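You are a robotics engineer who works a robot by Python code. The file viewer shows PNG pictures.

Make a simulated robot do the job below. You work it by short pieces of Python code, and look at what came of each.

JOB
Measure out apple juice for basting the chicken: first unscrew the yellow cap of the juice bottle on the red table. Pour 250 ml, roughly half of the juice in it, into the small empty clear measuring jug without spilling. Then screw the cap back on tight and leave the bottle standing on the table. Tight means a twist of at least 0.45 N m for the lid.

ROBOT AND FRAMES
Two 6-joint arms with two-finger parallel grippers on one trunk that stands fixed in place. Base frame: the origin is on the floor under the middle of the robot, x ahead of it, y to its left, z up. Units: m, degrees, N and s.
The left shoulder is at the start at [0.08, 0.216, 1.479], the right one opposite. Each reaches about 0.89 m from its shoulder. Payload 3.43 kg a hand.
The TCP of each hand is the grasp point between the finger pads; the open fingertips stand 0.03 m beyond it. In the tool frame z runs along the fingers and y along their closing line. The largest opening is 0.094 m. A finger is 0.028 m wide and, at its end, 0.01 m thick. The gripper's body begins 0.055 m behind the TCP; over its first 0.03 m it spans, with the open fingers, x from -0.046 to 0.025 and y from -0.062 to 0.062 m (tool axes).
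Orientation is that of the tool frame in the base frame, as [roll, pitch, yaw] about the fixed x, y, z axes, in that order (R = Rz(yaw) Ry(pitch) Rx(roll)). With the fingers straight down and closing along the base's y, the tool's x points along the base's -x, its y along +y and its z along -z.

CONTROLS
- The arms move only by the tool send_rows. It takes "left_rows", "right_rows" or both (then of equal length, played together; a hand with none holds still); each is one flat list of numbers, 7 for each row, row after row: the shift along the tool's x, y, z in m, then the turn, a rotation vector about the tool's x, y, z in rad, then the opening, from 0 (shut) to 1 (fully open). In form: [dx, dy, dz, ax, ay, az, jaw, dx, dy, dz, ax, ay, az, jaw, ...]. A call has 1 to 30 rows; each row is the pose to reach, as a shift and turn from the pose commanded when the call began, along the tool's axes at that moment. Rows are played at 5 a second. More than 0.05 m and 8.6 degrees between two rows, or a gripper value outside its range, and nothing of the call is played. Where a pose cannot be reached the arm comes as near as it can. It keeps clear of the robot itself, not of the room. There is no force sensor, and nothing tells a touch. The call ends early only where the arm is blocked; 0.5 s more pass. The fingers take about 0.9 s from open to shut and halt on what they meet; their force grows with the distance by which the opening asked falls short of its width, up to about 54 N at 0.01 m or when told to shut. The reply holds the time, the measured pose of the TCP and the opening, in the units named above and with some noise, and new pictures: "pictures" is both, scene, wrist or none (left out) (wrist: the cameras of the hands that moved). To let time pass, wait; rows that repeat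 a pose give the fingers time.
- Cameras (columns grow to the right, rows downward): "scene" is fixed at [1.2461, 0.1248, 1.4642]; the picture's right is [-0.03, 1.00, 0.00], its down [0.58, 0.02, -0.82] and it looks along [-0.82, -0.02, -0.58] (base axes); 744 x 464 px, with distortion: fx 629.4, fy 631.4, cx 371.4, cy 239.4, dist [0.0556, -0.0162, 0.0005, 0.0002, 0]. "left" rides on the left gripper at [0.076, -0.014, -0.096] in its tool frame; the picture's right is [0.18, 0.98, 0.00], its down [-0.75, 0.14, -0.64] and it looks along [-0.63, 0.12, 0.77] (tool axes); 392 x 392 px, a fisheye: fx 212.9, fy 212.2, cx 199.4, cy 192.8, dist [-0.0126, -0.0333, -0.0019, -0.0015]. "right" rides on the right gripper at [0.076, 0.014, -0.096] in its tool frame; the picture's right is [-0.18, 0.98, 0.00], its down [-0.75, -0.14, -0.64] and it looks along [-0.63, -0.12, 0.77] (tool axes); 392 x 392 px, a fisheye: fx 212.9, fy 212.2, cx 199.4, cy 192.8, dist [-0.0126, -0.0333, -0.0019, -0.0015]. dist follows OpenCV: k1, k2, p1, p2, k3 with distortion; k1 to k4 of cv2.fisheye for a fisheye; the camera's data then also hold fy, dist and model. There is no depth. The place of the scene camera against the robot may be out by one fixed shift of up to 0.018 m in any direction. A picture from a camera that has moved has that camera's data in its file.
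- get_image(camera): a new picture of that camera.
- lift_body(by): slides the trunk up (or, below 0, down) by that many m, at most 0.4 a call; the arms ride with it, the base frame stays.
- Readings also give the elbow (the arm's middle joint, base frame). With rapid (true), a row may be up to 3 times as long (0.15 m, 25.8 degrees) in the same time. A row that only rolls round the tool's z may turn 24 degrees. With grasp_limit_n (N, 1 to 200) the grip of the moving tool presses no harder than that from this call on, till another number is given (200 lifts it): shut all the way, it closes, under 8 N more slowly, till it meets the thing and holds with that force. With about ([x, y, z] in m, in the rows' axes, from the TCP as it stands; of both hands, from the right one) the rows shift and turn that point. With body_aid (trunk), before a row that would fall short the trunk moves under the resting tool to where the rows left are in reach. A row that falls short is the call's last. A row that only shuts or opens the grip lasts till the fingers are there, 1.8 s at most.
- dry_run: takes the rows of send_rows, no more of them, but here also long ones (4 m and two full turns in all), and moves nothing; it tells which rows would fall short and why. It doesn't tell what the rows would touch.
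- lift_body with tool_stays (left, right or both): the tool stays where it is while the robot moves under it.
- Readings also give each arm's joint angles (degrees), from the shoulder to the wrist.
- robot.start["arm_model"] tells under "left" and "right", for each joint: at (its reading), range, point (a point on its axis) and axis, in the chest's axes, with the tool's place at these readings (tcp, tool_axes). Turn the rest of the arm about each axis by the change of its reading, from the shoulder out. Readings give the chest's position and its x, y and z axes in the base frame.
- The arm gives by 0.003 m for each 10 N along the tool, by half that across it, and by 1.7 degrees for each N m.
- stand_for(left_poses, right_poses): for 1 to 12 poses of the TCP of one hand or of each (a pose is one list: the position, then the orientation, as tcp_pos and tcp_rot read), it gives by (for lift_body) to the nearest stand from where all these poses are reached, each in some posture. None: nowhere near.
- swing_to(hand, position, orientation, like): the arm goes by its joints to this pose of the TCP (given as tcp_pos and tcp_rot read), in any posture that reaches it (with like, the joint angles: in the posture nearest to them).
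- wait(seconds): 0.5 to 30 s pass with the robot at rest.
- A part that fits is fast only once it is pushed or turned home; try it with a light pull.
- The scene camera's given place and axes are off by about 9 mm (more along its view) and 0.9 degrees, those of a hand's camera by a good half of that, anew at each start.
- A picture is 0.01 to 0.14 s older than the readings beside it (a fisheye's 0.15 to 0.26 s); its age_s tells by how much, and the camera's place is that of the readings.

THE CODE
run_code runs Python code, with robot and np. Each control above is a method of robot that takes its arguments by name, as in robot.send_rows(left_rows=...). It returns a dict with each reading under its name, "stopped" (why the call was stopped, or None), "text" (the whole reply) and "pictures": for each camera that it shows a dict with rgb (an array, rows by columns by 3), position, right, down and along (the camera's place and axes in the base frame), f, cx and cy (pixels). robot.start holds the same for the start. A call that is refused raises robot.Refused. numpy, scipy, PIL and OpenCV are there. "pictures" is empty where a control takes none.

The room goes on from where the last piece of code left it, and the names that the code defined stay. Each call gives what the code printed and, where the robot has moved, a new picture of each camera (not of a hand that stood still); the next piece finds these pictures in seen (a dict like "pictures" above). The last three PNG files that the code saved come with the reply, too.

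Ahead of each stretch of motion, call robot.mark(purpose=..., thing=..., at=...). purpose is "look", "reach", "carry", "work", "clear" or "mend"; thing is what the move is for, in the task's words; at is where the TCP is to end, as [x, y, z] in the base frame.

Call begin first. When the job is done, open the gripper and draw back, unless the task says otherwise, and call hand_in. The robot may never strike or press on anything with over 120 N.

Request:
begin()

```text
The code runs in /workdir/runs/start0.
clock: 0.0
left_tcp_pos: [0.6827, 0.2167, 1.1538]
left_tcp_rot: [180.0, 0.0, 180.0]
left_gripper_width: 0.094
left_joint angles: [0.0, 48.5, 0.0, 65.0, 0.0, -113.5, 0.0]
left_elbow: [0.3757, 0.2166, 1.2674]
right_tcp_pos: [0.6159, -0.1316, 1.0957]
right_tcp_rot: [180.0, 0.0, -179.9]
right_gripper_width: 0.0941
right_joint angles: [-8.8, 34.9, 0.0, 79.6, 0.0, -114.5, 8.8]
right_elbow: [0.3139, -0.181, 1.202]
trunk travel left (down, up): [-0.81, 0.03]
chest position: [0.0006, 0.0004, 1.4779]
chest axes: [[1.0, 0.0002, -0.0003], [-0.0002, 1.0, 0.0], [0.0003, 0.0, 1.0]]
at 0 s; pictures: scene, right, left
```

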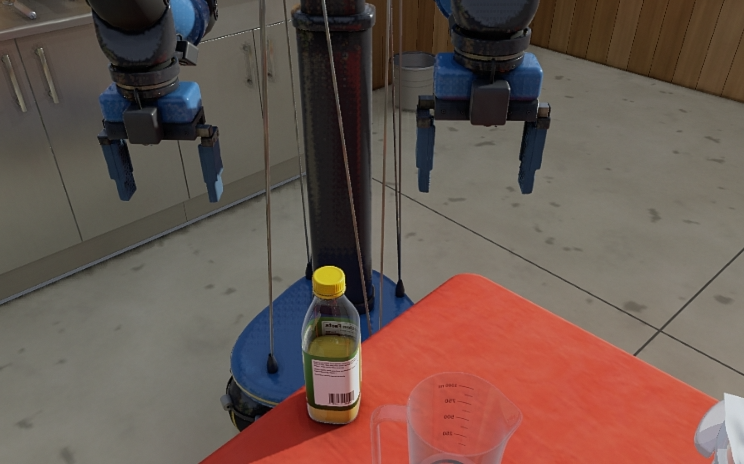

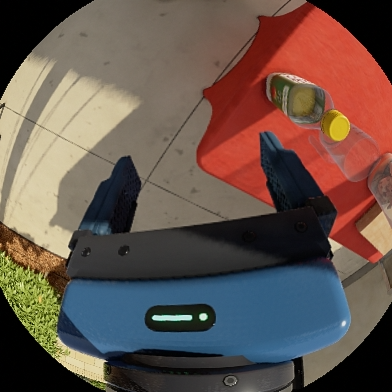

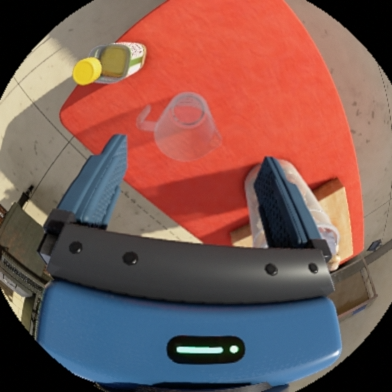

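```python
import numpy as np, cv2
from PIL import Image
s=robot.start
print(s.keys())
for k,v in s.items():
    if k not in('pictures','text'): print(k,v)
for c,p in s['pictures'].items():
    print(c,{k:(v if k!='rgb' else v.shape) for k,v in p.items()})
    im=Image.fromarray(p['rgb']); 
    f=2 if c=='scene' else 3
    im.resize((im.width*f,im.height*f),Image.LANCZOS).save(f'{c}0.png')
```

```text
dict_keys(['stopped', 'text', 'clock', 'left_tcp_pos', 'left_tcp_rot', 'left_gripper_width', 'left_joint angles', 'left_elbow', 'right_tcp_pos', 'right_tcp_rot', 'right_gripper_width', 'right_joint angles', 'right_elbow', 'trunk travel left (down, up)', 'chest position', 'chest axes', 'pictures', 'arm_model'])
stopped None
clock 0.0
left_tcp_pos [0.6827, 0.2167, 1.1538]
left_tcp_rot [180.0, 0.0, 180.0]
left_gripper_width 0.094
left_joint angles [0.0, 48.5, 0.0, 65.0, 0.0, -113.5, 0.0]
left_elbow [0.3757, 0.2166, 1.2674]
right_tcp_pos [0.6159, -0.1316, 1.0957]
right_tcp_rot [180.0, 0.0, -179.9]
right_gripper_width 0.0941
right_joint angles [-8.8, 34.9, 0.0, 79.6, 0.0, -114.5, 8.8]
right_elbow [0.3139, -0.181, 1.202]
trunk travel left (down, up) [-0.81, 0.03]
chest position [0.0006, 0.0004, 1.4779]
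chest axes [[1.0, 0.0002, -0.0003], [-0.0002, 1.0, 0.0], [0.0003, 0.0, 1.0]]
arm_model {'left': {'at': [0.01, 48.54, 0.0, 64.99, 0.01, -113.55, 0.03], 'range': [[-107.0, 107.0], [-66.0, 124.0], [0.0, 0.0], [2.0, 147.0], [-164.0, 164.0], [-115.0, 115.0], [-172.0, 172.0]], 'point': [[0.0795, 0.2156, 0.1021], [0.0795, 0.2156, 0.0002], [0.161, 0.2156, -0.0717], [0.3757, 0.2156, -0.2119], [0.4837, 0.2156, -0.2052], [0.6816, 0.2157, -0.1189], [0.6816, 0.2157, -0.1889]], 'axis': [[-0.0003, 0.0, 1.0], [0.0001, -1.0, 0.0], [0.0, 0.0, 0.0], [0.0001, -1.0, 0.0], [-0.9167, -0.0001, -0.3997], [0.0, -1.0, 0.0002], [-0.0002, 0.0002, 1.0]], 'slides': [False, False, False, False, False, False, False], 'tcp': [0.6816, 0.2156, -0.3239], 'tool_axes': [[-1.0, -0.0005, -0.0002], [-0.0005, 1.0, -0.0002], [0.0002, -0.0002, -1.0]]}, 'right': {'at': [-8.81, 34.94, 0.0, 79.6, -0.01, -114.54, 8.8], 'range': [[-107.0, 107.0], [-66.0, 124.0], [0.0, 0.0], [2.0, 147.0], [-164.0, 164.0], [-115.0, 115.0], [-172.0, 172.0]], 'point': [[0.0795, -0.2157, 0.1021], [0.0795, -0.2157, 0.0002], [0.1411, -0.2061, -0.0889], [0.3147, -0.1792, -0.2756], [0.4213, -0.1627, -0.267], [0.6153, -0.1327, -0.1772], [0.6154, -0.1327, -0.2472]], 'axis': [[0.0003, 0.0, -1.0], [0.1531, -0.9882, 0.0], [0.0, 0.0, 0.0], [0.1531, -0.9882, 0.0], [0.8988, 0.1393, 0.4157], [0.1531, -0.9882, 0.0001], [0.0004, -0.0001, -1.0]], 'slides': [False, False, False, False, False, False, False], 'tcp': [0.6154, -0.1327, -0.3822], 'tool_axes': [[-1.0, -0.0001, -0.0004], [-0.0001, 1.0, -0.0001], [0.0004, -0.0001, -1.0]]}}
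scene {'position': array([1.2461, 0.1248, 1.4642]), 'right': array([-0.0294,  0.9996,  0.    ]), 'down': array([ 0.5754,  0.0169, -0.8177]), 'along': array([-0.8174, -0.0241, -0.5756]), 'f': 629.4, 'cx': 371.4, 'cy': 239.4, 'fy': 631.4, 'dist': array([ 0.0556, -0.0162,  0.0005,  0.0002,  0.    ]), 'model': 'radial', 'age_s': 0.098, 'rgb': (464, 744, 3)}
right {'position': array([ 0.54  , -0.119 ,  1.1902]), 'right': array([ 0.184,  0.983, -0.001]), 'down': array([ 0.7535, -0.1405,  0.6422]), 'along': array([ 0.6311, -0.1189, -0.7666]), 'f': 212.9, 'cx': 199.4, 'cy': 192.8, 'fy': 212.2, 'dist': array([-0.0126, -0.0333, -0.0019, -0.0015]), 'model': 'fisheye', 'age_s': 0.193, 'rgb': (392, 392, 3)}
left {'position': array([0.6064, 0.2027, 1.2509]), 'right': array([-1.854e-01,  9.827e-01, -4.000e-04]), 'down': array([0.7533, 0.1424, 0.6421]), 'along': array([ 0.6311,  0.1188, -0.7666]), 'f': 212.9, 'cx': 199.4, 'cy': 192.8, 'fy': 212.2, 'dist': array([-0.0126, -0.0333, -0.0019, -0.0015]), 'model': 'fisheye', 'age_s': 0.243, 'rgb': (392, 392, 3)}
at 0 s; pictures: scene0.png, right0.png, left0.png
```

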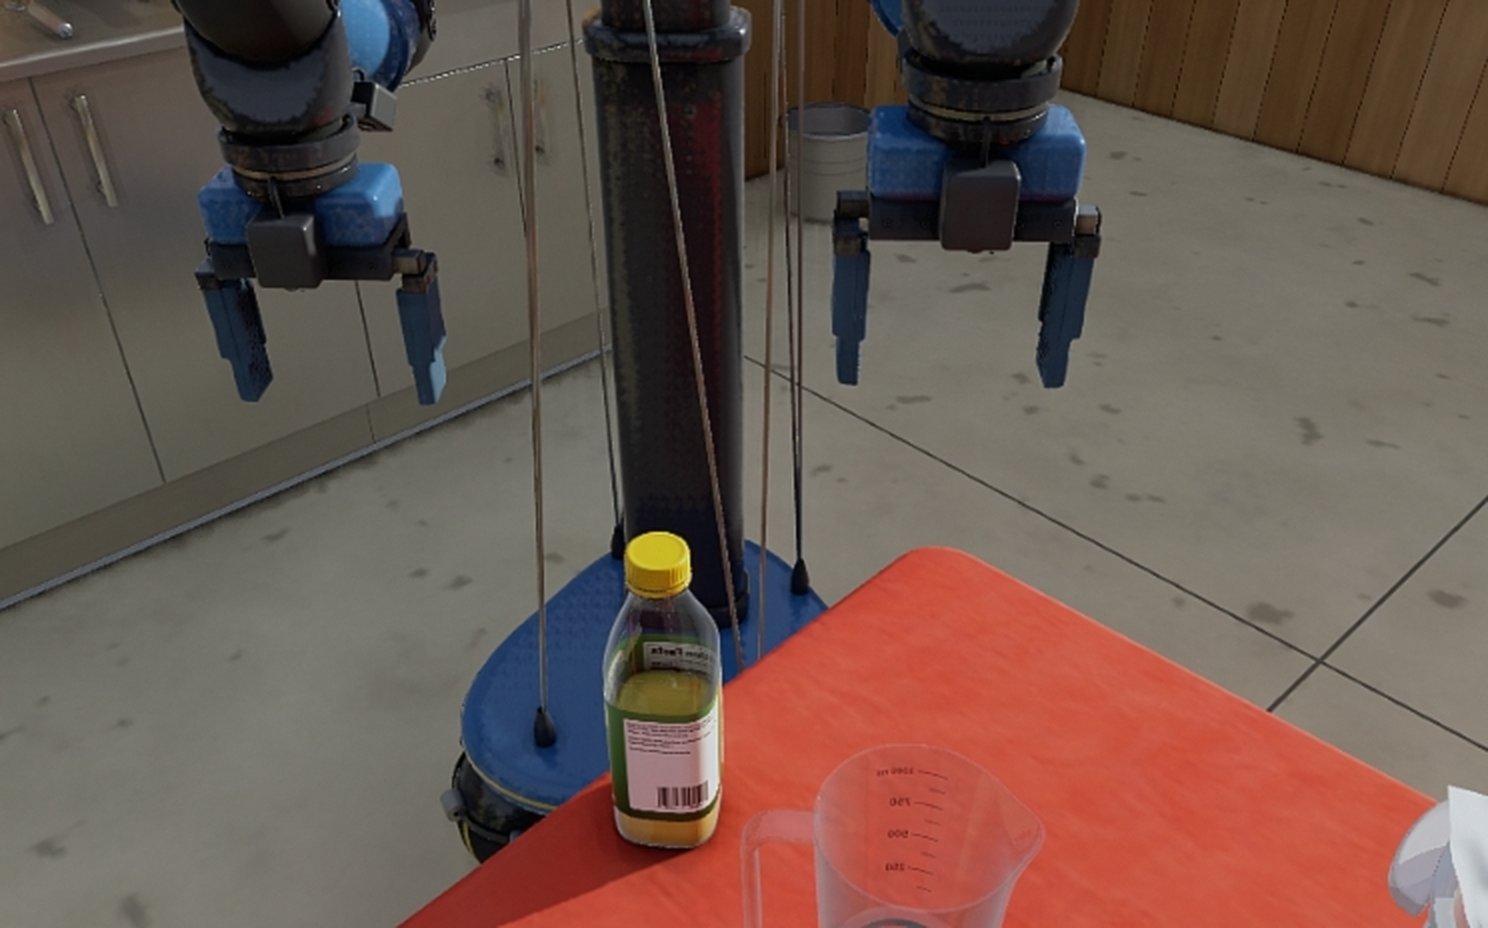

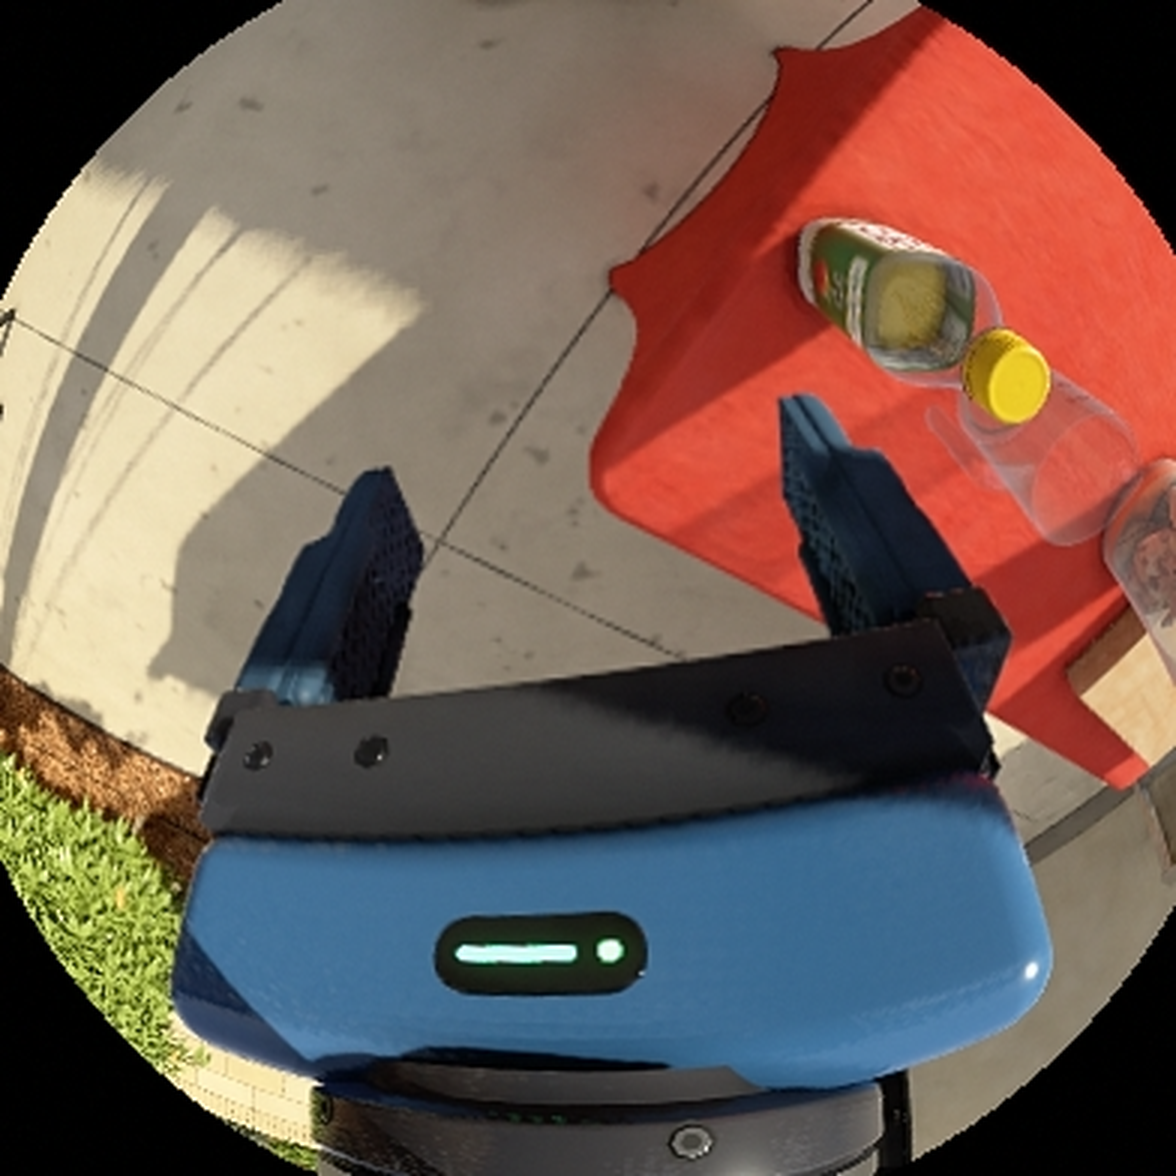

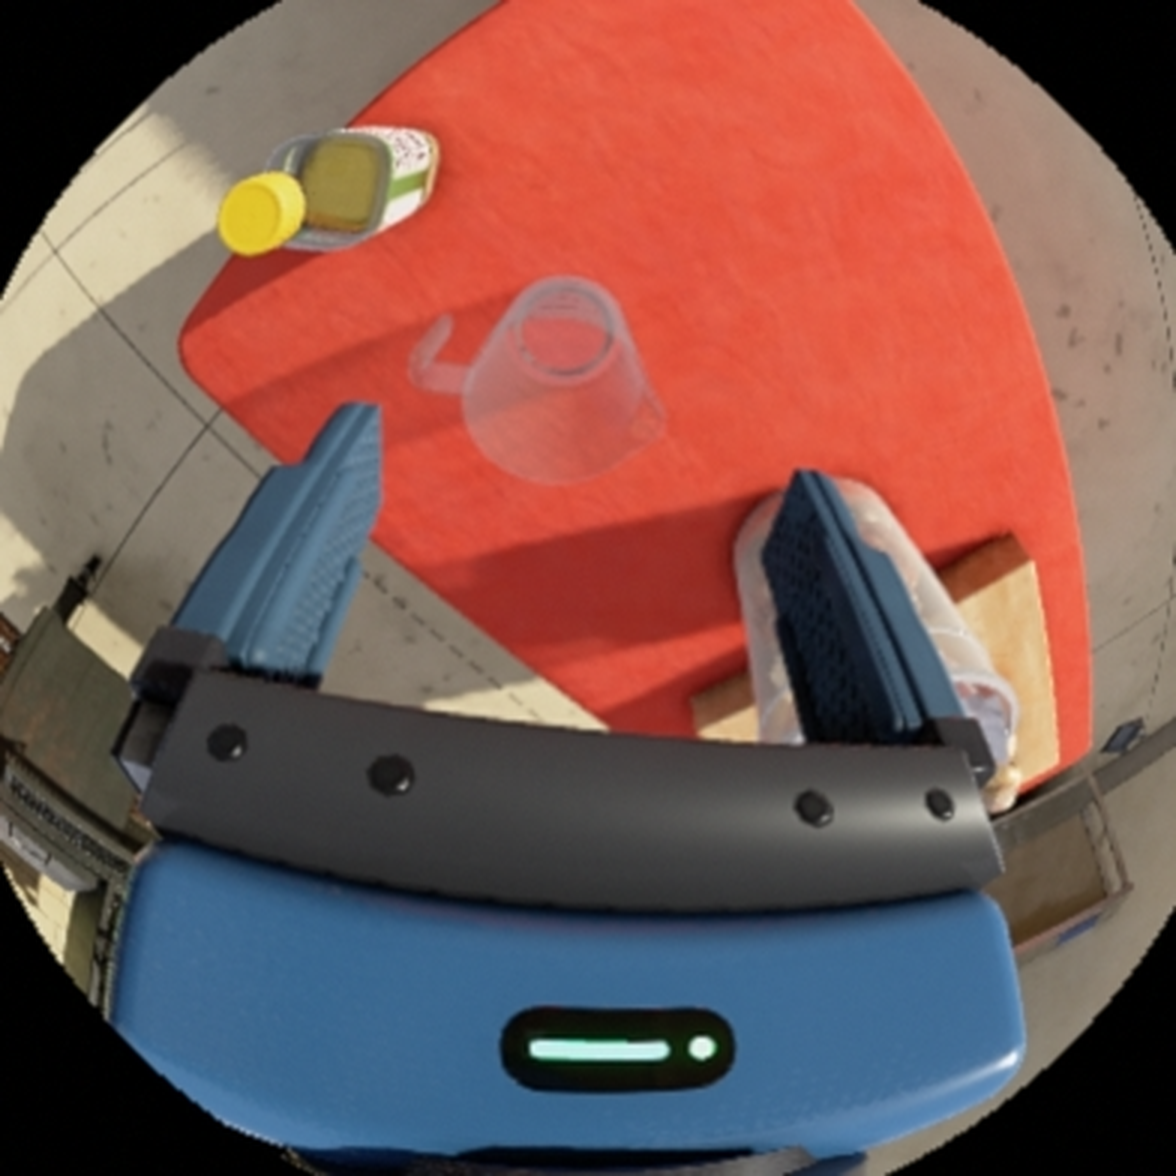

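```python
from scipy.spatial.transform import Rotation as Rot
from scipy.optimize import least_squares
def ray(p,u,v):
    K=np.array([[p['f'],0,p['cx']],[0,p['fy'],p['cy']],[0,0,1.]])
    pt=np.array([[[u,v]]],float)
    if p['model']=='fisheye':
        xd=(u-p['cx'])/p['f']; yd=(v-p['cy'])/p['fy']; rd=np.hypot(xd,yd)
        k=p['dist']; th=rd
        for _ in range(50):
            g=th*(1+k[0]*th**2+k[1]*th**4+k[2]*th**6+k[3]*th**8)-rd
            dg=1+3*k[0]*th**2+5*k[1]*th**4+7*k[2]*th**6+9*k[3]*th**8
            th-=g/dg
        d=np.array([np.sin(th)*xd/rd,np.sin(th)*yd/rd,np.cos(th)]) if rd>1e-9 else np.array([0,0,1.])
    else:
        n=cv2.undistortPoints(pt,K,np.array(p['dist'])).ravel(); d=np.array([n[0],n[1],1.]); d/=np.linalg.norm(d)
    w=d[0]*p['right']+d[1]*p['down']+d[2]*p['along']
    return np.array(p['position']),w/np.linalg.norm(w)
def proj(p,X):
    X=np.atleast_2d(X)-p['position']
    x=X@p['right'];y=X@p['down'];z=X@p['along']; k=p['dist']
    if p['model']=='fisheye':
        r=np.hypot(x,y); th=np.arctan2(r,z); td=th*(1+k[0]*th**2+k[1]*th**4+k[2]*th**6+k[3]*th**8)
        s=td/np.maximum(r,1e-9); return np.c_[p['cx']+p['f']*x*s,p['cy']+p['fy']*y*s]
    x=x/z;y=y/z;r2=x*x+y*y; c=1+k[0]*r2+k[1]*r2**2+k[4]*r2**3
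    xd=x*c+2*k[2]*x*y+k[3]*(r2+2*x*x); yd=y*c+k[2]*(r2+2*y*y)+2*k[3]*x*y
    return np.c_[p['cx']+p['f']*xd,p['cy']+p['fy']*yd]
def tri(obs):
    A=np.zeros((3,3));b=np.zeros(3);rs=[]
    for p,u,v in obs:
        o,d=ray(p,u,v);M=np.eye(3)-np.outer(d,d);A+=M;b+=M@o;rs.append((o,M))
    X=np.linalg.solve(A,b)
    return X,[round(float(np.linalg.norm(M@(X-o))),4) for o,M in rs]
def onz(p,u,v,z):
    o,d=ray(p,u,v);return o+d*(z-o[2])/d[2]
from PIL import ImageDraw
def crop(p,box,f,name,pts=None,grid=10,gain=None):
    a=p['rgb']
    im=Image.fromarray(a).crop(box); im=im.resize((im.width*f,im.height*f),Image.BICUBIC)
    if gain:
        b=np.asarray(im).astype(float); b=(b-b.mean((0,1)))*gain+128; im=Image.fromarray(b.clip(0,255).astype(np.uint8))
    d=ImageDraw.Draw(im)
    if grid:
        for u in range((box[0]//grid+1)*grid,box[2],grid):
            x=(u+.5-box[0])*f; d.line([x,0,x,8],fill='cyan'); d.text((x-8,10),str(u),fill='cyan')
        for v in range((box[1]//grid+1)*grid,box[3],grid):
            y=(v+.5-box[1])*f; d.line([0,y,8,y],fill='cyan'); d.text((10,y-5),str(v),fill='cyan')
    if pts is not None:
        for u,v in pts:
            x=(u+.5-box[0])*f;y=(v+.5-box[1])*f; d.ellipse([x-1.5,y-1.5,x+1.5,y+1.5],fill='lime')
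    im.save(name); return im
P0=s['pictures']
crop(P0['scene'],(280,250,540,464),5,'a.png')
crop(P0['left'],(60,25,240,175),6,'b.png')
crop(P0['right'],(250,55,392,200),7,'c.png')
```

```text
at 0 s; pictures: a.png, b.png, c.png
```

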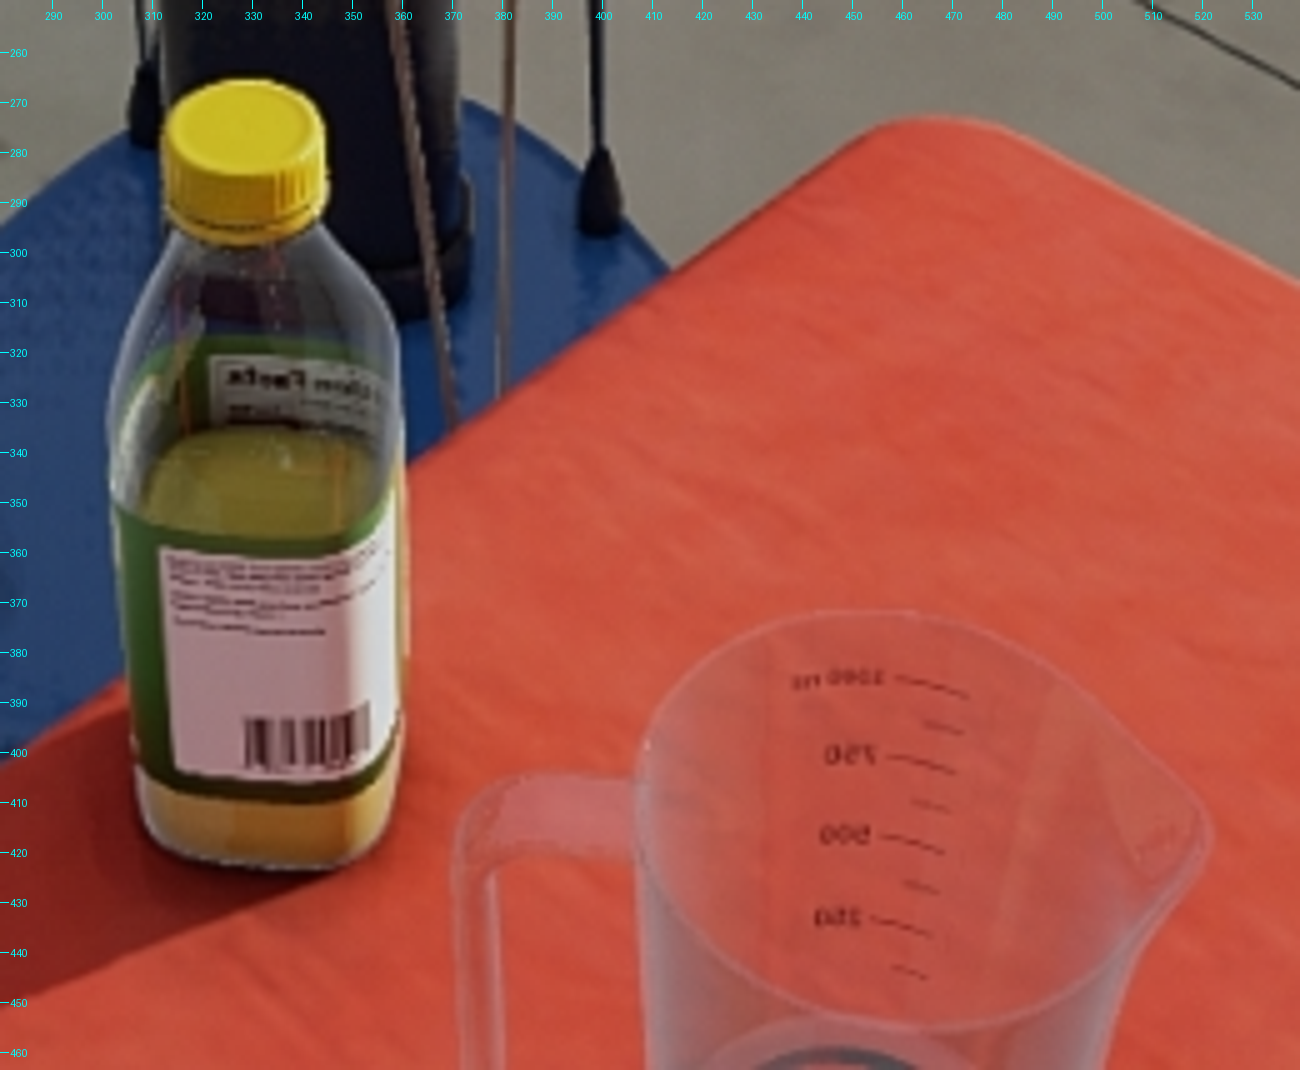

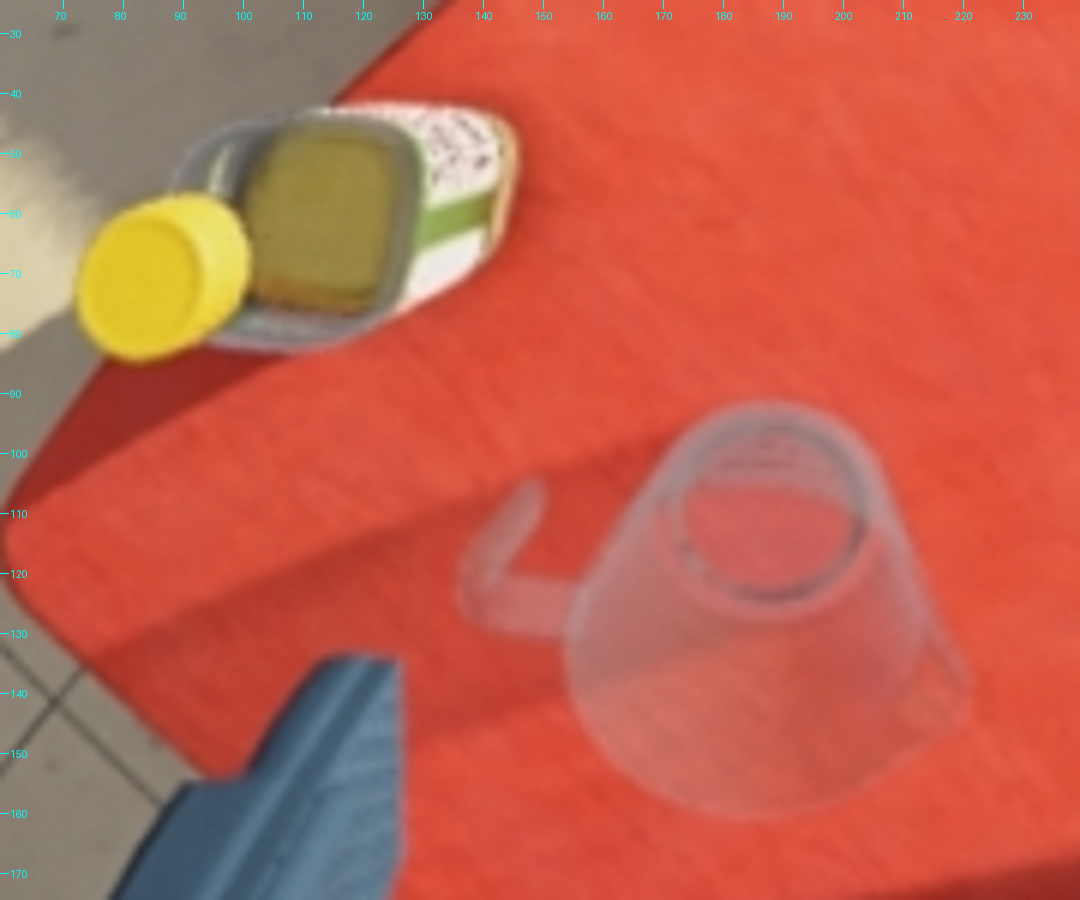

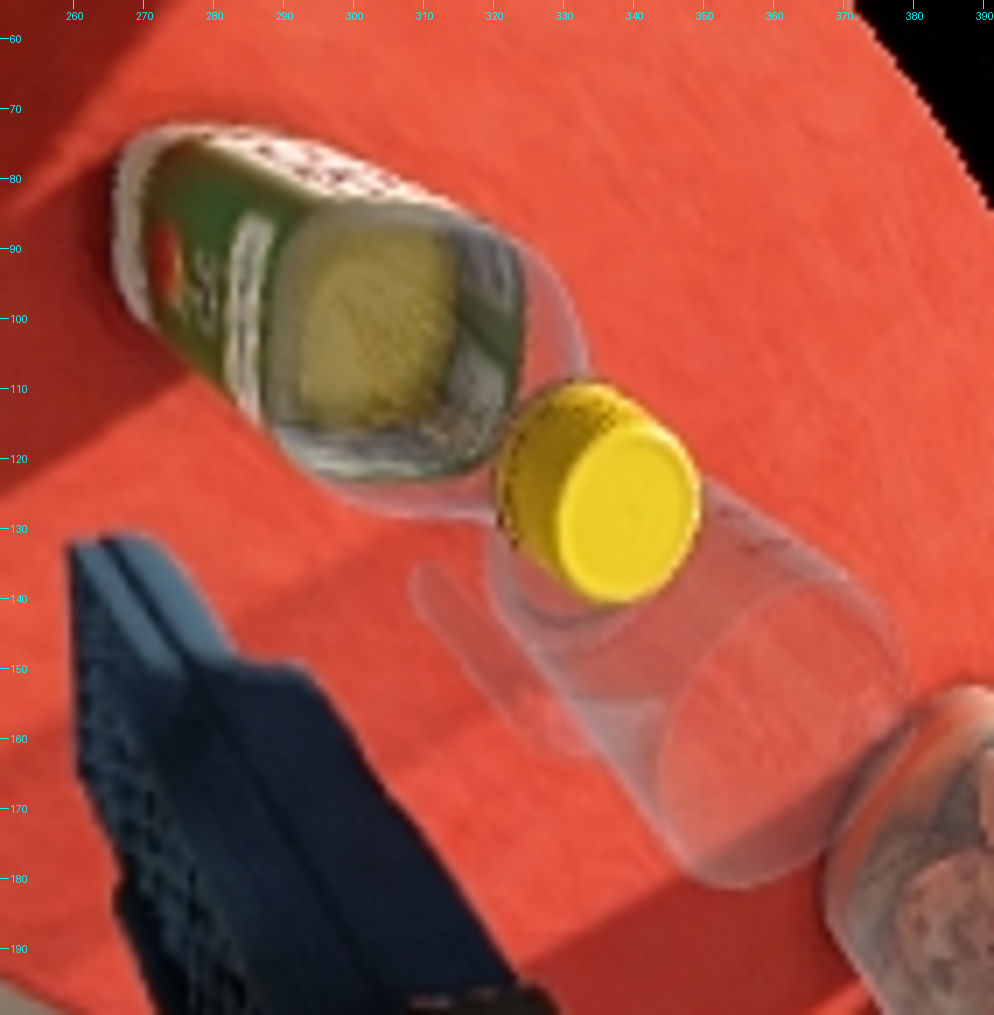

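```python
S,L,R=P0['scene'],P0['left'],P0['right']
cap=[(S,328.5,275),(L,82.5,72),(R,339,127.5)]
print('cap',tri(cap),tri(cap[1:]),tri(cap[:2]),tri(cap[::2]))
print('spout',tri([(S,522,416),(L,221.5,140)]))
print('handle top',tri([(S,374,415),(L,138,123)]))
print('handle bottom',tri([(R,310,136),(L,148.5,105.5)]))
print('corner',tri([(R,197,158),(L,60,114)]))
print('jugbot',tri([(R,333,131),(L,188,109.5)]))
for z in (0.72,0.74,0.76,0.78):
    print(z,onz(S,333,423,z),onz(L,145.5,53,z),onz(R,265.5,87,z), onz(L,188,109.5,z), onz(S,466,273,z))
```

```text
cap (array([0.64495195, 0.04776708, 0.97783429]), [0.0096, 0.0045, 0.0092]) (array([0.64942565, 0.04374923, 0.96774314]), [0.0015, 0.0015]) (array([0.64759107, 0.05507042, 0.98896599]), [0.0, 0.0]) (array([0.64114704, 0.04659465, 0.97740922]), [0.0089, 0.0089])
spout (array([0.76987076, 0.27827629, 0.88876981]), [0.0027, 0.0027])
handle top (array([0.76501259, 0.11388055, 0.87794151]), [0.0003, 0.0003])
handle bottom (array([0.76701845, 0.10863106, 0.75882184]), [0.001, 0.001])
corner (array([ 0.81423894, -0.17732961,  0.72186189]), [0.0033, 0.0033])
jugbot (array([0.77631892, 0.20434845, 0.72035257]), [0.0013, 0.0013])
0.72 [0.65126014 0.05157526 0.72      ] [0.63773414 0.07733378 0.72      ] [0.65031024 0.01002535 0.72      ] [0.77509268 0.20468277 0.72      ] [0.29487401 0.27724666 0.72      ]
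0.74 [0.66724616 0.05354314 0.74      ] [0.63655373 0.08205656 0.74      ] [0.64561818 0.00453725 0.74      ] [0.76873771 0.20460808 0.74      ] [0.32043773 0.27314973 0.74      ]
0.76 [0.68323218 0.05551101 0.76      ] [0.63537331 0.08677934 0.76      ] [ 0.64092613 -0.00095086  0.76      ] [0.76238274 0.20453338 0.76      ] [0.34600144 0.2690528  0.76      ]
0.78 [0.6992182  0.05747889 0.78      ] [0.6341929  0.09150212 0.78      ] [ 0.63623407 -0.00643896  0.78      ] [0.75602777 0.20445869 0.78      ] [0.37156516 0.26495587 0.78      ]
at 0 s; pictures: none, as the robot has not moved
```

```python
def pose(r,h): 
    return np.array(r[h+'_tcp_pos']),Rot.from_euler('xyz',r[h+'_tcp_rot'],degrees=True).as_matrix()
def tips(r,h):
    t,Rm=pose(r,h); w=r[h+'_gripper_width']/2
    return np.array([t+Rm@np.array([x,sy*(w+dy),0.03]) for sy in(-1,1) for dy in (0,0.01) for x in(-.014,.014)])
crop(S,(90,110,240,215),8,'a.png',proj(S,tips(s,'right')))
crop(S,(405,100,560,205),8,'b.png',proj(S,tips(s,'left')))
a=crop(L,(60,110,340,260),4,'t.png',proj(L,tips(s,'left')))
b=crop(R,(60,110,340,260),4,'t.png',proj(R,tips(s,'right')))
Image.fromarray(np.vstack([np.asarray(a),np.asarray(b)])).save('c.png')
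import os; os.remove('t.png')
```

```text
at 0 s; pictures: a.png, b.png, c.png
```

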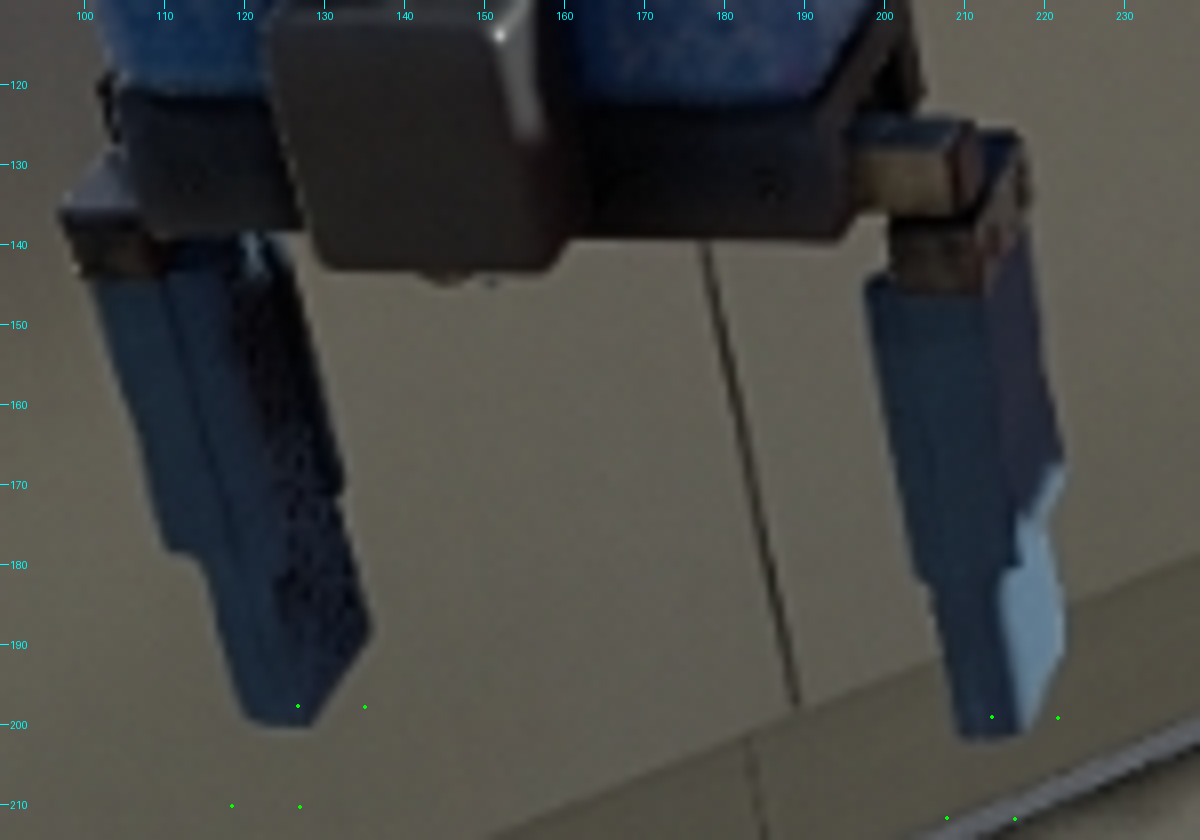

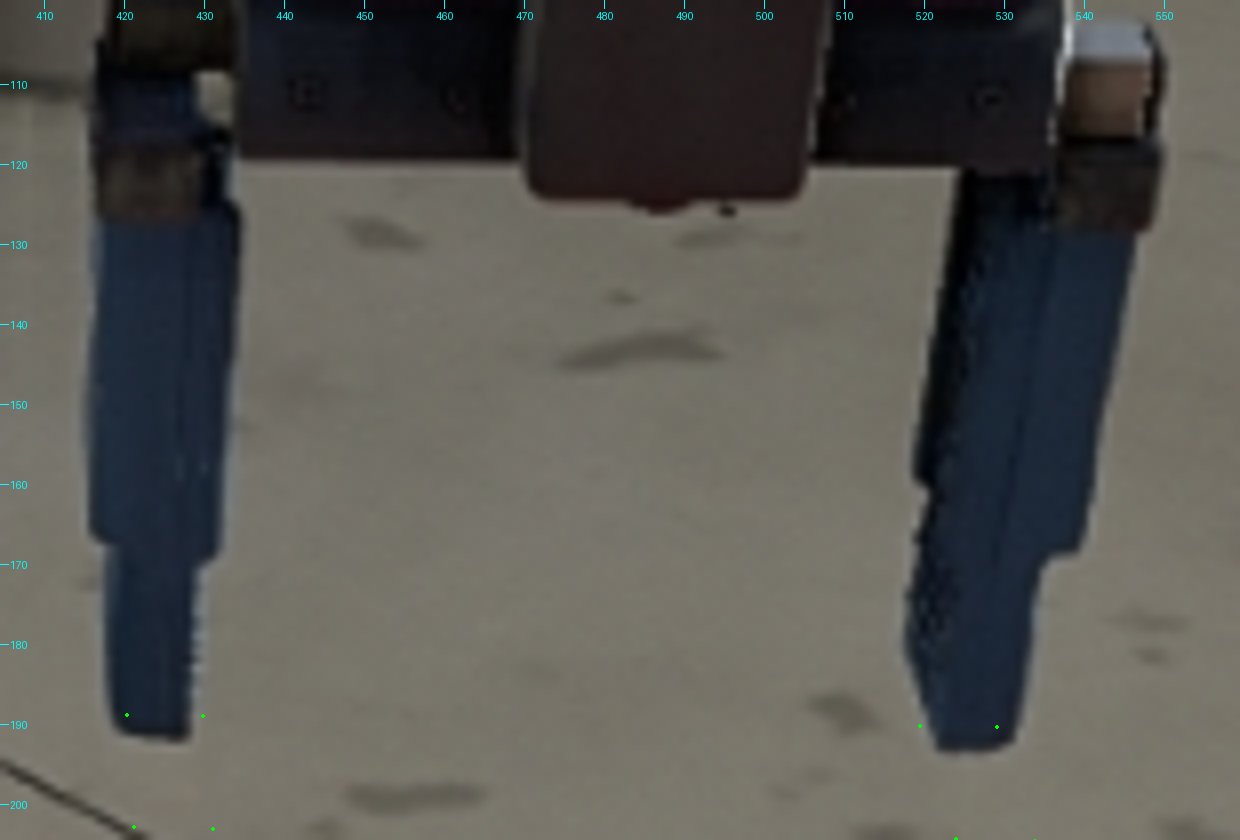

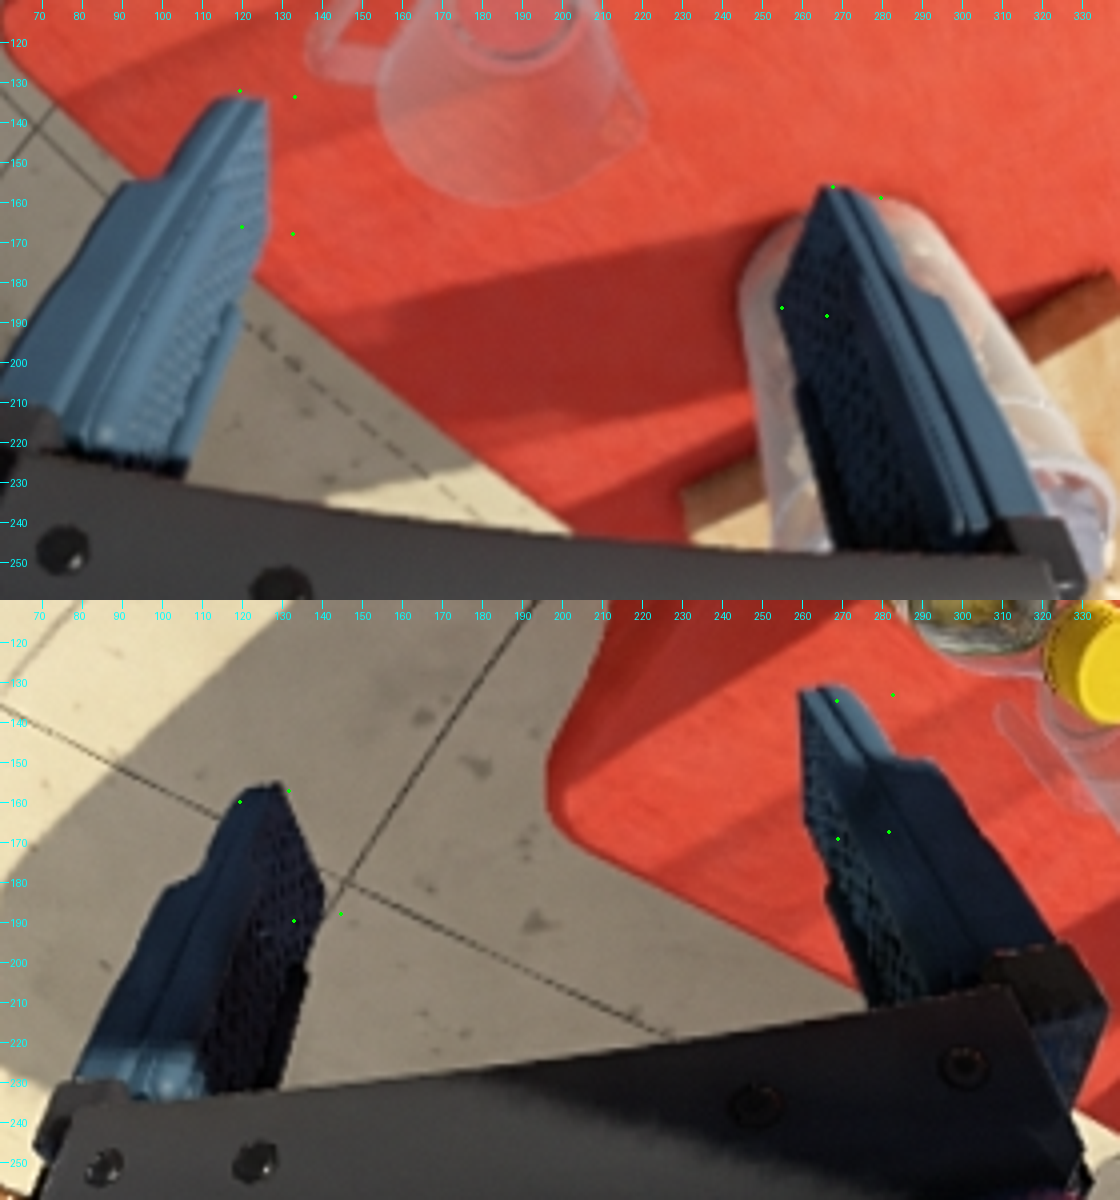

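```python
def corr(p,c):
    q=dict(p); B=np.c_[p['right'],p['down'],p['along']]
    u,_,vt=np.linalg.svd(B); B=u@vt
    B2=B@Rot.from_rotvec(c[3:]).as_matrix()
    q['position']=p['position']+B@c[:3]; q['right'],q['down'],q['along']=B2.T
    return q
from skimage import measure
```

```text
Traceback (most recent call last):
  File "code5", line 8, in <module>
    from skimage import measure
ModuleNotFoundError: No module named 'skimage'
at 0 s; pictures: none, as the robot has not moved
```

```python
from scipy.spatial import ConvexHull
def yellow_contour(p,seed,rad=25,n=40,thr=None):
    a=p['rgb'].astype(np.float32)
    y=np.minimum(a[...,0],a[...,1])-a[...,2]
    yn=y/(a.max(2)+20)
    f=6;x0,y0=int(max(seed[0]-rad,0)),int(max(seed[1]-rad,0))
    sub=cv2.resize(yn[y0:y0+2*rad,x0:x0+2*rad],None,fx=f,fy=f,interpolation=cv2.INTER_CUBIC)
    m=(sub>(thr or 0.36)).astype(np.uint8)
    m=cv2.morphologyEx(m,cv2.MORPH_OPEN,np.ones((15,15)))
    cs,_=cv2.findContours(m,cv2.RETR_EXTERNAL,cv2.CHAIN_APPROX_NONE)
    c=[c for c in cs if cv2.pointPolygonTest(c,((seed[0]-x0)*f,(seed[1]-y0)*f),False)>0][0][:,0]
    c=c[np.linspace(0,len(c)-1,n).astype(int)]
    return (c+.5)/f-.5+[x0,y0]
cS=yellow_contour(S,(328,280));cL=yellow_contour(L,(86,71),thr=.42);cR=yellow_contour(R,(335,124),thr=.42)
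ims=[crop(S,(300,255,360,315),7,'a.png',cS),crop(L,(56,41,116,101),7,'a.png',cL),crop(R,(305,95,365,155),7,'a.png',cR)]
Image.fromarray(np.hstack([np.asarray(i) for i in ims])).save('a.png')
crop(L,(130,85,230,170),10,'b.png',gain=3)
crop(R,(300,110,392,195),10,'c.png',gain=2)
```

```text
at 0 s; pictures: a.png, b.png, c.png
```

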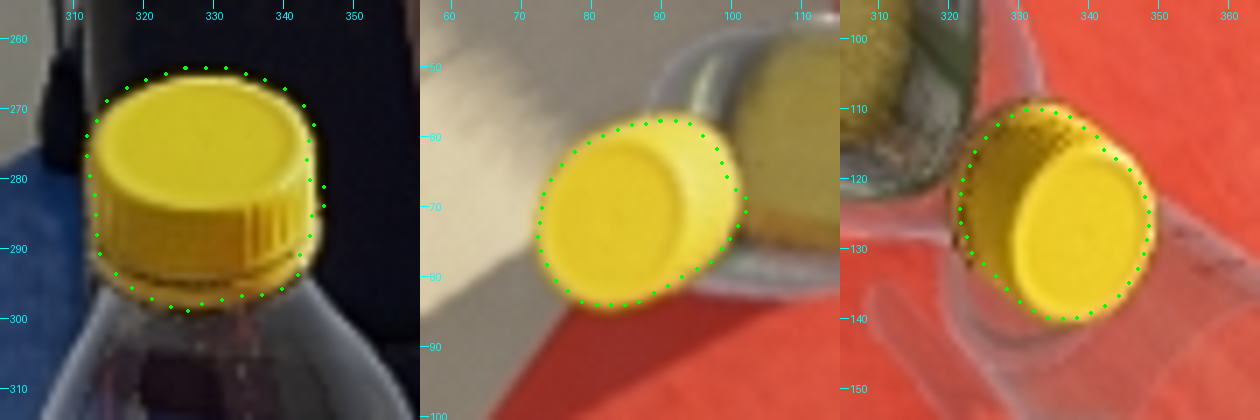

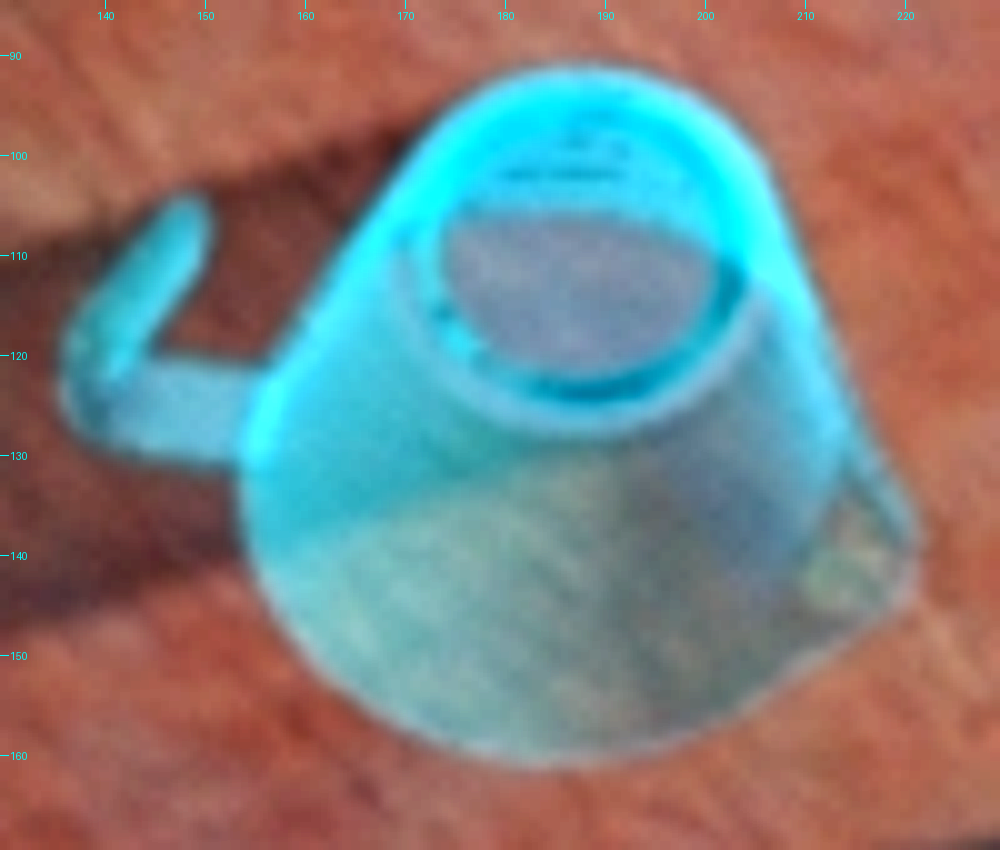

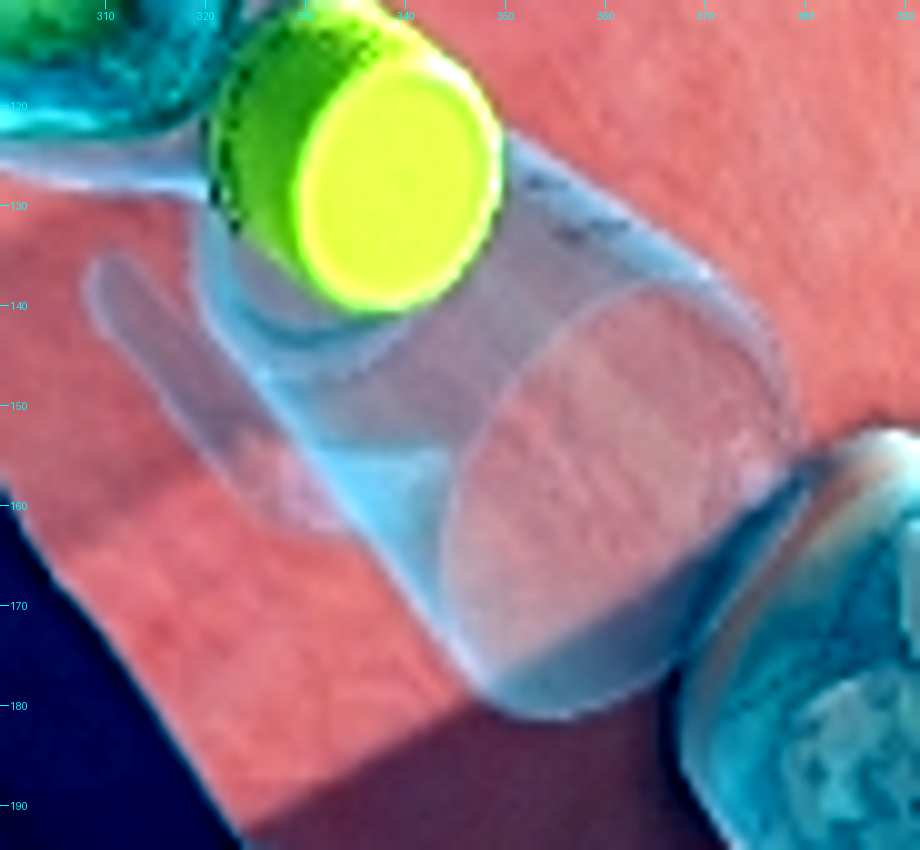

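```python
ANG=np.linspace(0,2*np.pi,72,endpoint=False)
def circ(c,r,Rm=np.eye(3)): return np.array(c)+(np.c_[np.cos(ANG),np.sin(ANG),0*ANG]*r)@Rm.T
def hull_d(P2,pts):
    eq=ConvexHull(P2).equations
    return (np.asarray(pts)@eq[:,:2].T+eq[:,2]).max(1)
def z2(pts,f,o): return (np.array(pts,float))/f-.5+np.array(o)
rimS=z2([(637,800),(650,740),(700,670),(780,625),(870,611),(960,624),(1040,660),(650,865),(700,945),(780,1000),(860,1025),(930,1030),(1010,1018),(1080,985)],5,(280,250))
rimL=z2([(238,470),(250,560),(300,650),(400,730),(480,760),(560,769),(660,752),(460,213),(550,211),(640,222)],10,(130,85))
rimR=z2([(440,570),(452,480),(500,390),(570,315),(650,283),(452,645),(490,700),(555,720),(630,700)],10,(300,110))
botL=z2([(590,62),(500,80),(440,120),(680,80),(745,130),(590,437),(500,418),(430,360),(680,415),(745,350)],10,(130,85))
botR=z2([(192,240),(200,305),(310,383),(370,368),(410,330)],10,(300,110))
hf={'left':dict(scr=z2([(226,743),(391,775),(813,808),(939,804)],3,(0,0)),led=z2([(702,1047),(531,1049),(668,1050)],3,(0,0)),tip=[(126.3,134.3),(126.7,166.5),(264.8,156),(253.5,183.5)]),
    'right':dict(scr=z2([(258,755),(371,751),(746,707),(902,678)],3,(0,0)),led=z2([(609,950),(456,953),(577,952)],3,(0,0)),tip=[(129.7,155),(140.5,182),(259.2,132),(260.5,164.5)])}
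shared=[[('scene',522,416),('left',221.5,140.5)],[('right',310,136),('left',148.3,105.5)]]
x0=dict(cs=np.zeros(6),cl=np.zeros(6),cr=np.zeros(6),scr=np.array([.02,.05,.03,-.062]),led=np.array([.025,-.088,.01,-.005,.005]),tip=np.array([.013,.03,0]),
        cap=np.array([.649,.044,.968,.02,.022]),jug=np.array([.775,.205,.88,.058,.722,.05]),sh=np.array([.77,.278,.885,.767,.108,.76]),fl=np.array([.98,-.45]))
def pack(d): return np.concatenate(list(d.values()))
def unpack(x,d):
    o={};i=0
    for k,v in d.items(): o[k]=x[i:i+len(v)];i+=len(v)
    return o
def res0(v,verbose=False):
    C=dict(scene=corr(S,v['cs']),left=corr(L,v['cl']),right=corr(R,v['cr']));r={}
    r['prior']=np.r_[v['cs'][:3]/.009,v['cs'][3:]/.009,v['cl'][:3]/.003,v['cl'][3:]/.0055,v['cr'][:3]/.003,v['cr'][3:]/.0055,(v['tip']-[.0135,.03,0])/[.001,.001,.0005],(v['scr'][0]-.02)/.005,(v['led'][0]-.025)/.005]
    hw,tz,dw=v['tip'];w=.047+dw
    for h in('left','right'):
        t,Rm=pose(s,h);W=lambda X:np.array(X)@Rm.T+t
        sx,a,b,sz=v['scr']
        r[h+'scr']=(proj(C[h],W([[sx,-a,sz],[sx,-b,sz],[sx,b,sz],[sx,a,sz]]))-hf[h]['scr']).ravel()/.7
        lx,lz=v['led'][:2]
        r[h+'led']=(proj(C[h],W([[lx,y,lz] for y in v['led'][2:]]))-hf[h]['led']).ravel()/.7
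        r[h+'tip']=(proj(C[h],W([[hw,-w,tz],[-hw,-w,tz],[hw,w,tz],[-hw,w,tz]]))-hf[h]['tip']).ravel()/1
        if h=='right': r['sr']=(proj(C['scene'],W([[-hw,-w,tz],[hw,-w,tz],[-hw,w,tz]]))-[(128.5,200.5),(135.8,188.3),(209,202.2)]).ravel()/.8
        else: r['sl']=(proj(C['scene'],W([[-hw,-w,tz],[-hw,w,tz],[hw,w,tz]]))-[(428.2,192),(521.7,193.3),(517.5,180.5)]).ravel()/.8
    cx,cy,cz,cr_,ch=v['cap'];cyl=np.r_[circ([cx,cy,cz],cr_),circ([cx,cy,cz-ch],cr_)]
    for n,c,off in(('scene',cS,.3),('left',cL,-.4),('right',cR,-.7)): r['cap'+n]=(hull_d(proj(C[n],cyl),c)-off)/1.5
    jx,jy,jz,jr,bz,br=v['jug']
    for n,c in(('scene',rimS),('left',rimL),('right',rimR)): r['rim'+n]=hull_d(proj(C[n],circ([jx,jy,jz],jr)),c)/.7
    for n,c in(('left',botL),('right',botR)): r['bot'+n]=hull_d(proj(C[n],circ([jx,jy,bz],br)),c)/1
    for i,ob in enumerate(shared):
        r['sh%d'%i]=np.concatenate([proj(C[n],v['sh'][3*i:3*i+3])[0]-[u,w_] for n,u,w_ in ob])/1.2
    F=[*v['fl'],0]; r['fl']=np.r_[proj(C['right'],F)[0]-[146,179.7],proj(C['left'],F)[0]-[68.5,141.5]]/1
    if verbose:
        for k in r: print(k,np.round(np.sqrt(np.mean(r[k]**2)),2),end='; ')
    return np.concatenate(list(r.values()))
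sol=least_squares(lambda x:res0(unpack(x,x0)),pack(x0),x_scale=.01,loss='soft_l1')
V=unpack(sol.x,x0);res0(V,True);print()
sd=unpack(np.sqrt(np.diag(np.linalg.inv(sol.jac.T@sol.jac))),x0)
np.set_printoptions(precision=4,suppress=True,linewidth=160)
for k in V: print(k,V[k],sd[k])
```

```text
prior 1.25; leftscr 0.21; leftled 0.23; lefttip 0.43; sl 0.23; rightscr 0.39; rightled 0.15; righttip 0.73; sr 0.48; capscene 0.38; capleft 0.39; capright 0.22; rimscene 0.55; rimleft 0.54; rimright 0.62; botleft 0.73; botright 0.88; sh0 0.11; sh1 0.17; fl 0.38; 
cs [ 0.0032  0.003  -0.0075 -0.0127 -0.0029  0.0023] [0.0044 0.0056 0.0024 0.008  0.0059 0.0025]
cl [ 0.0025 -0.0014  0.0018 -0.0113  0.0021  0.0107] [0.0005 0.0011 0.0013 0.0059 0.0029 0.0029]
cr [ 0.003   0.0056 -0.0095  0.0053  0.0076  0.0095] [0.0006 0.0011 0.0014 0.0061 0.0034 0.0031]
scr [ 0.0224  0.0399  0.0219 -0.0635] [0.0015 0.0011 0.0006 0.0015]
led [ 0.0235 -0.089   0.0067 -0.0072  0.0039] [0.0017 0.0013 0.0003 0.0003 0.0002]
tip [0.0131 0.0302 0.0008] [0.0003 0.001  0.0003]
cap [0.6503 0.0547 0.9747 0.0195 0.0207] [0.0009 0.0005 0.0016 0.0003 0.0013]
jug [0.7779 0.2113 0.8816 0.059  0.7333 0.0507] [0.0015 0.0008 0.0021 0.0004 0.0045 0.0011]
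sh [0.7794 0.2838 0.8776 0.7658 0.1174 0.7709] [0.0023 0.0015 0.0032 0.0039 0.0024 0.0067]
fl [ 1.3289 -0.6356] [0.0111 0.008 ]
at 0 s; pictures: none, as the robot has not moved
```

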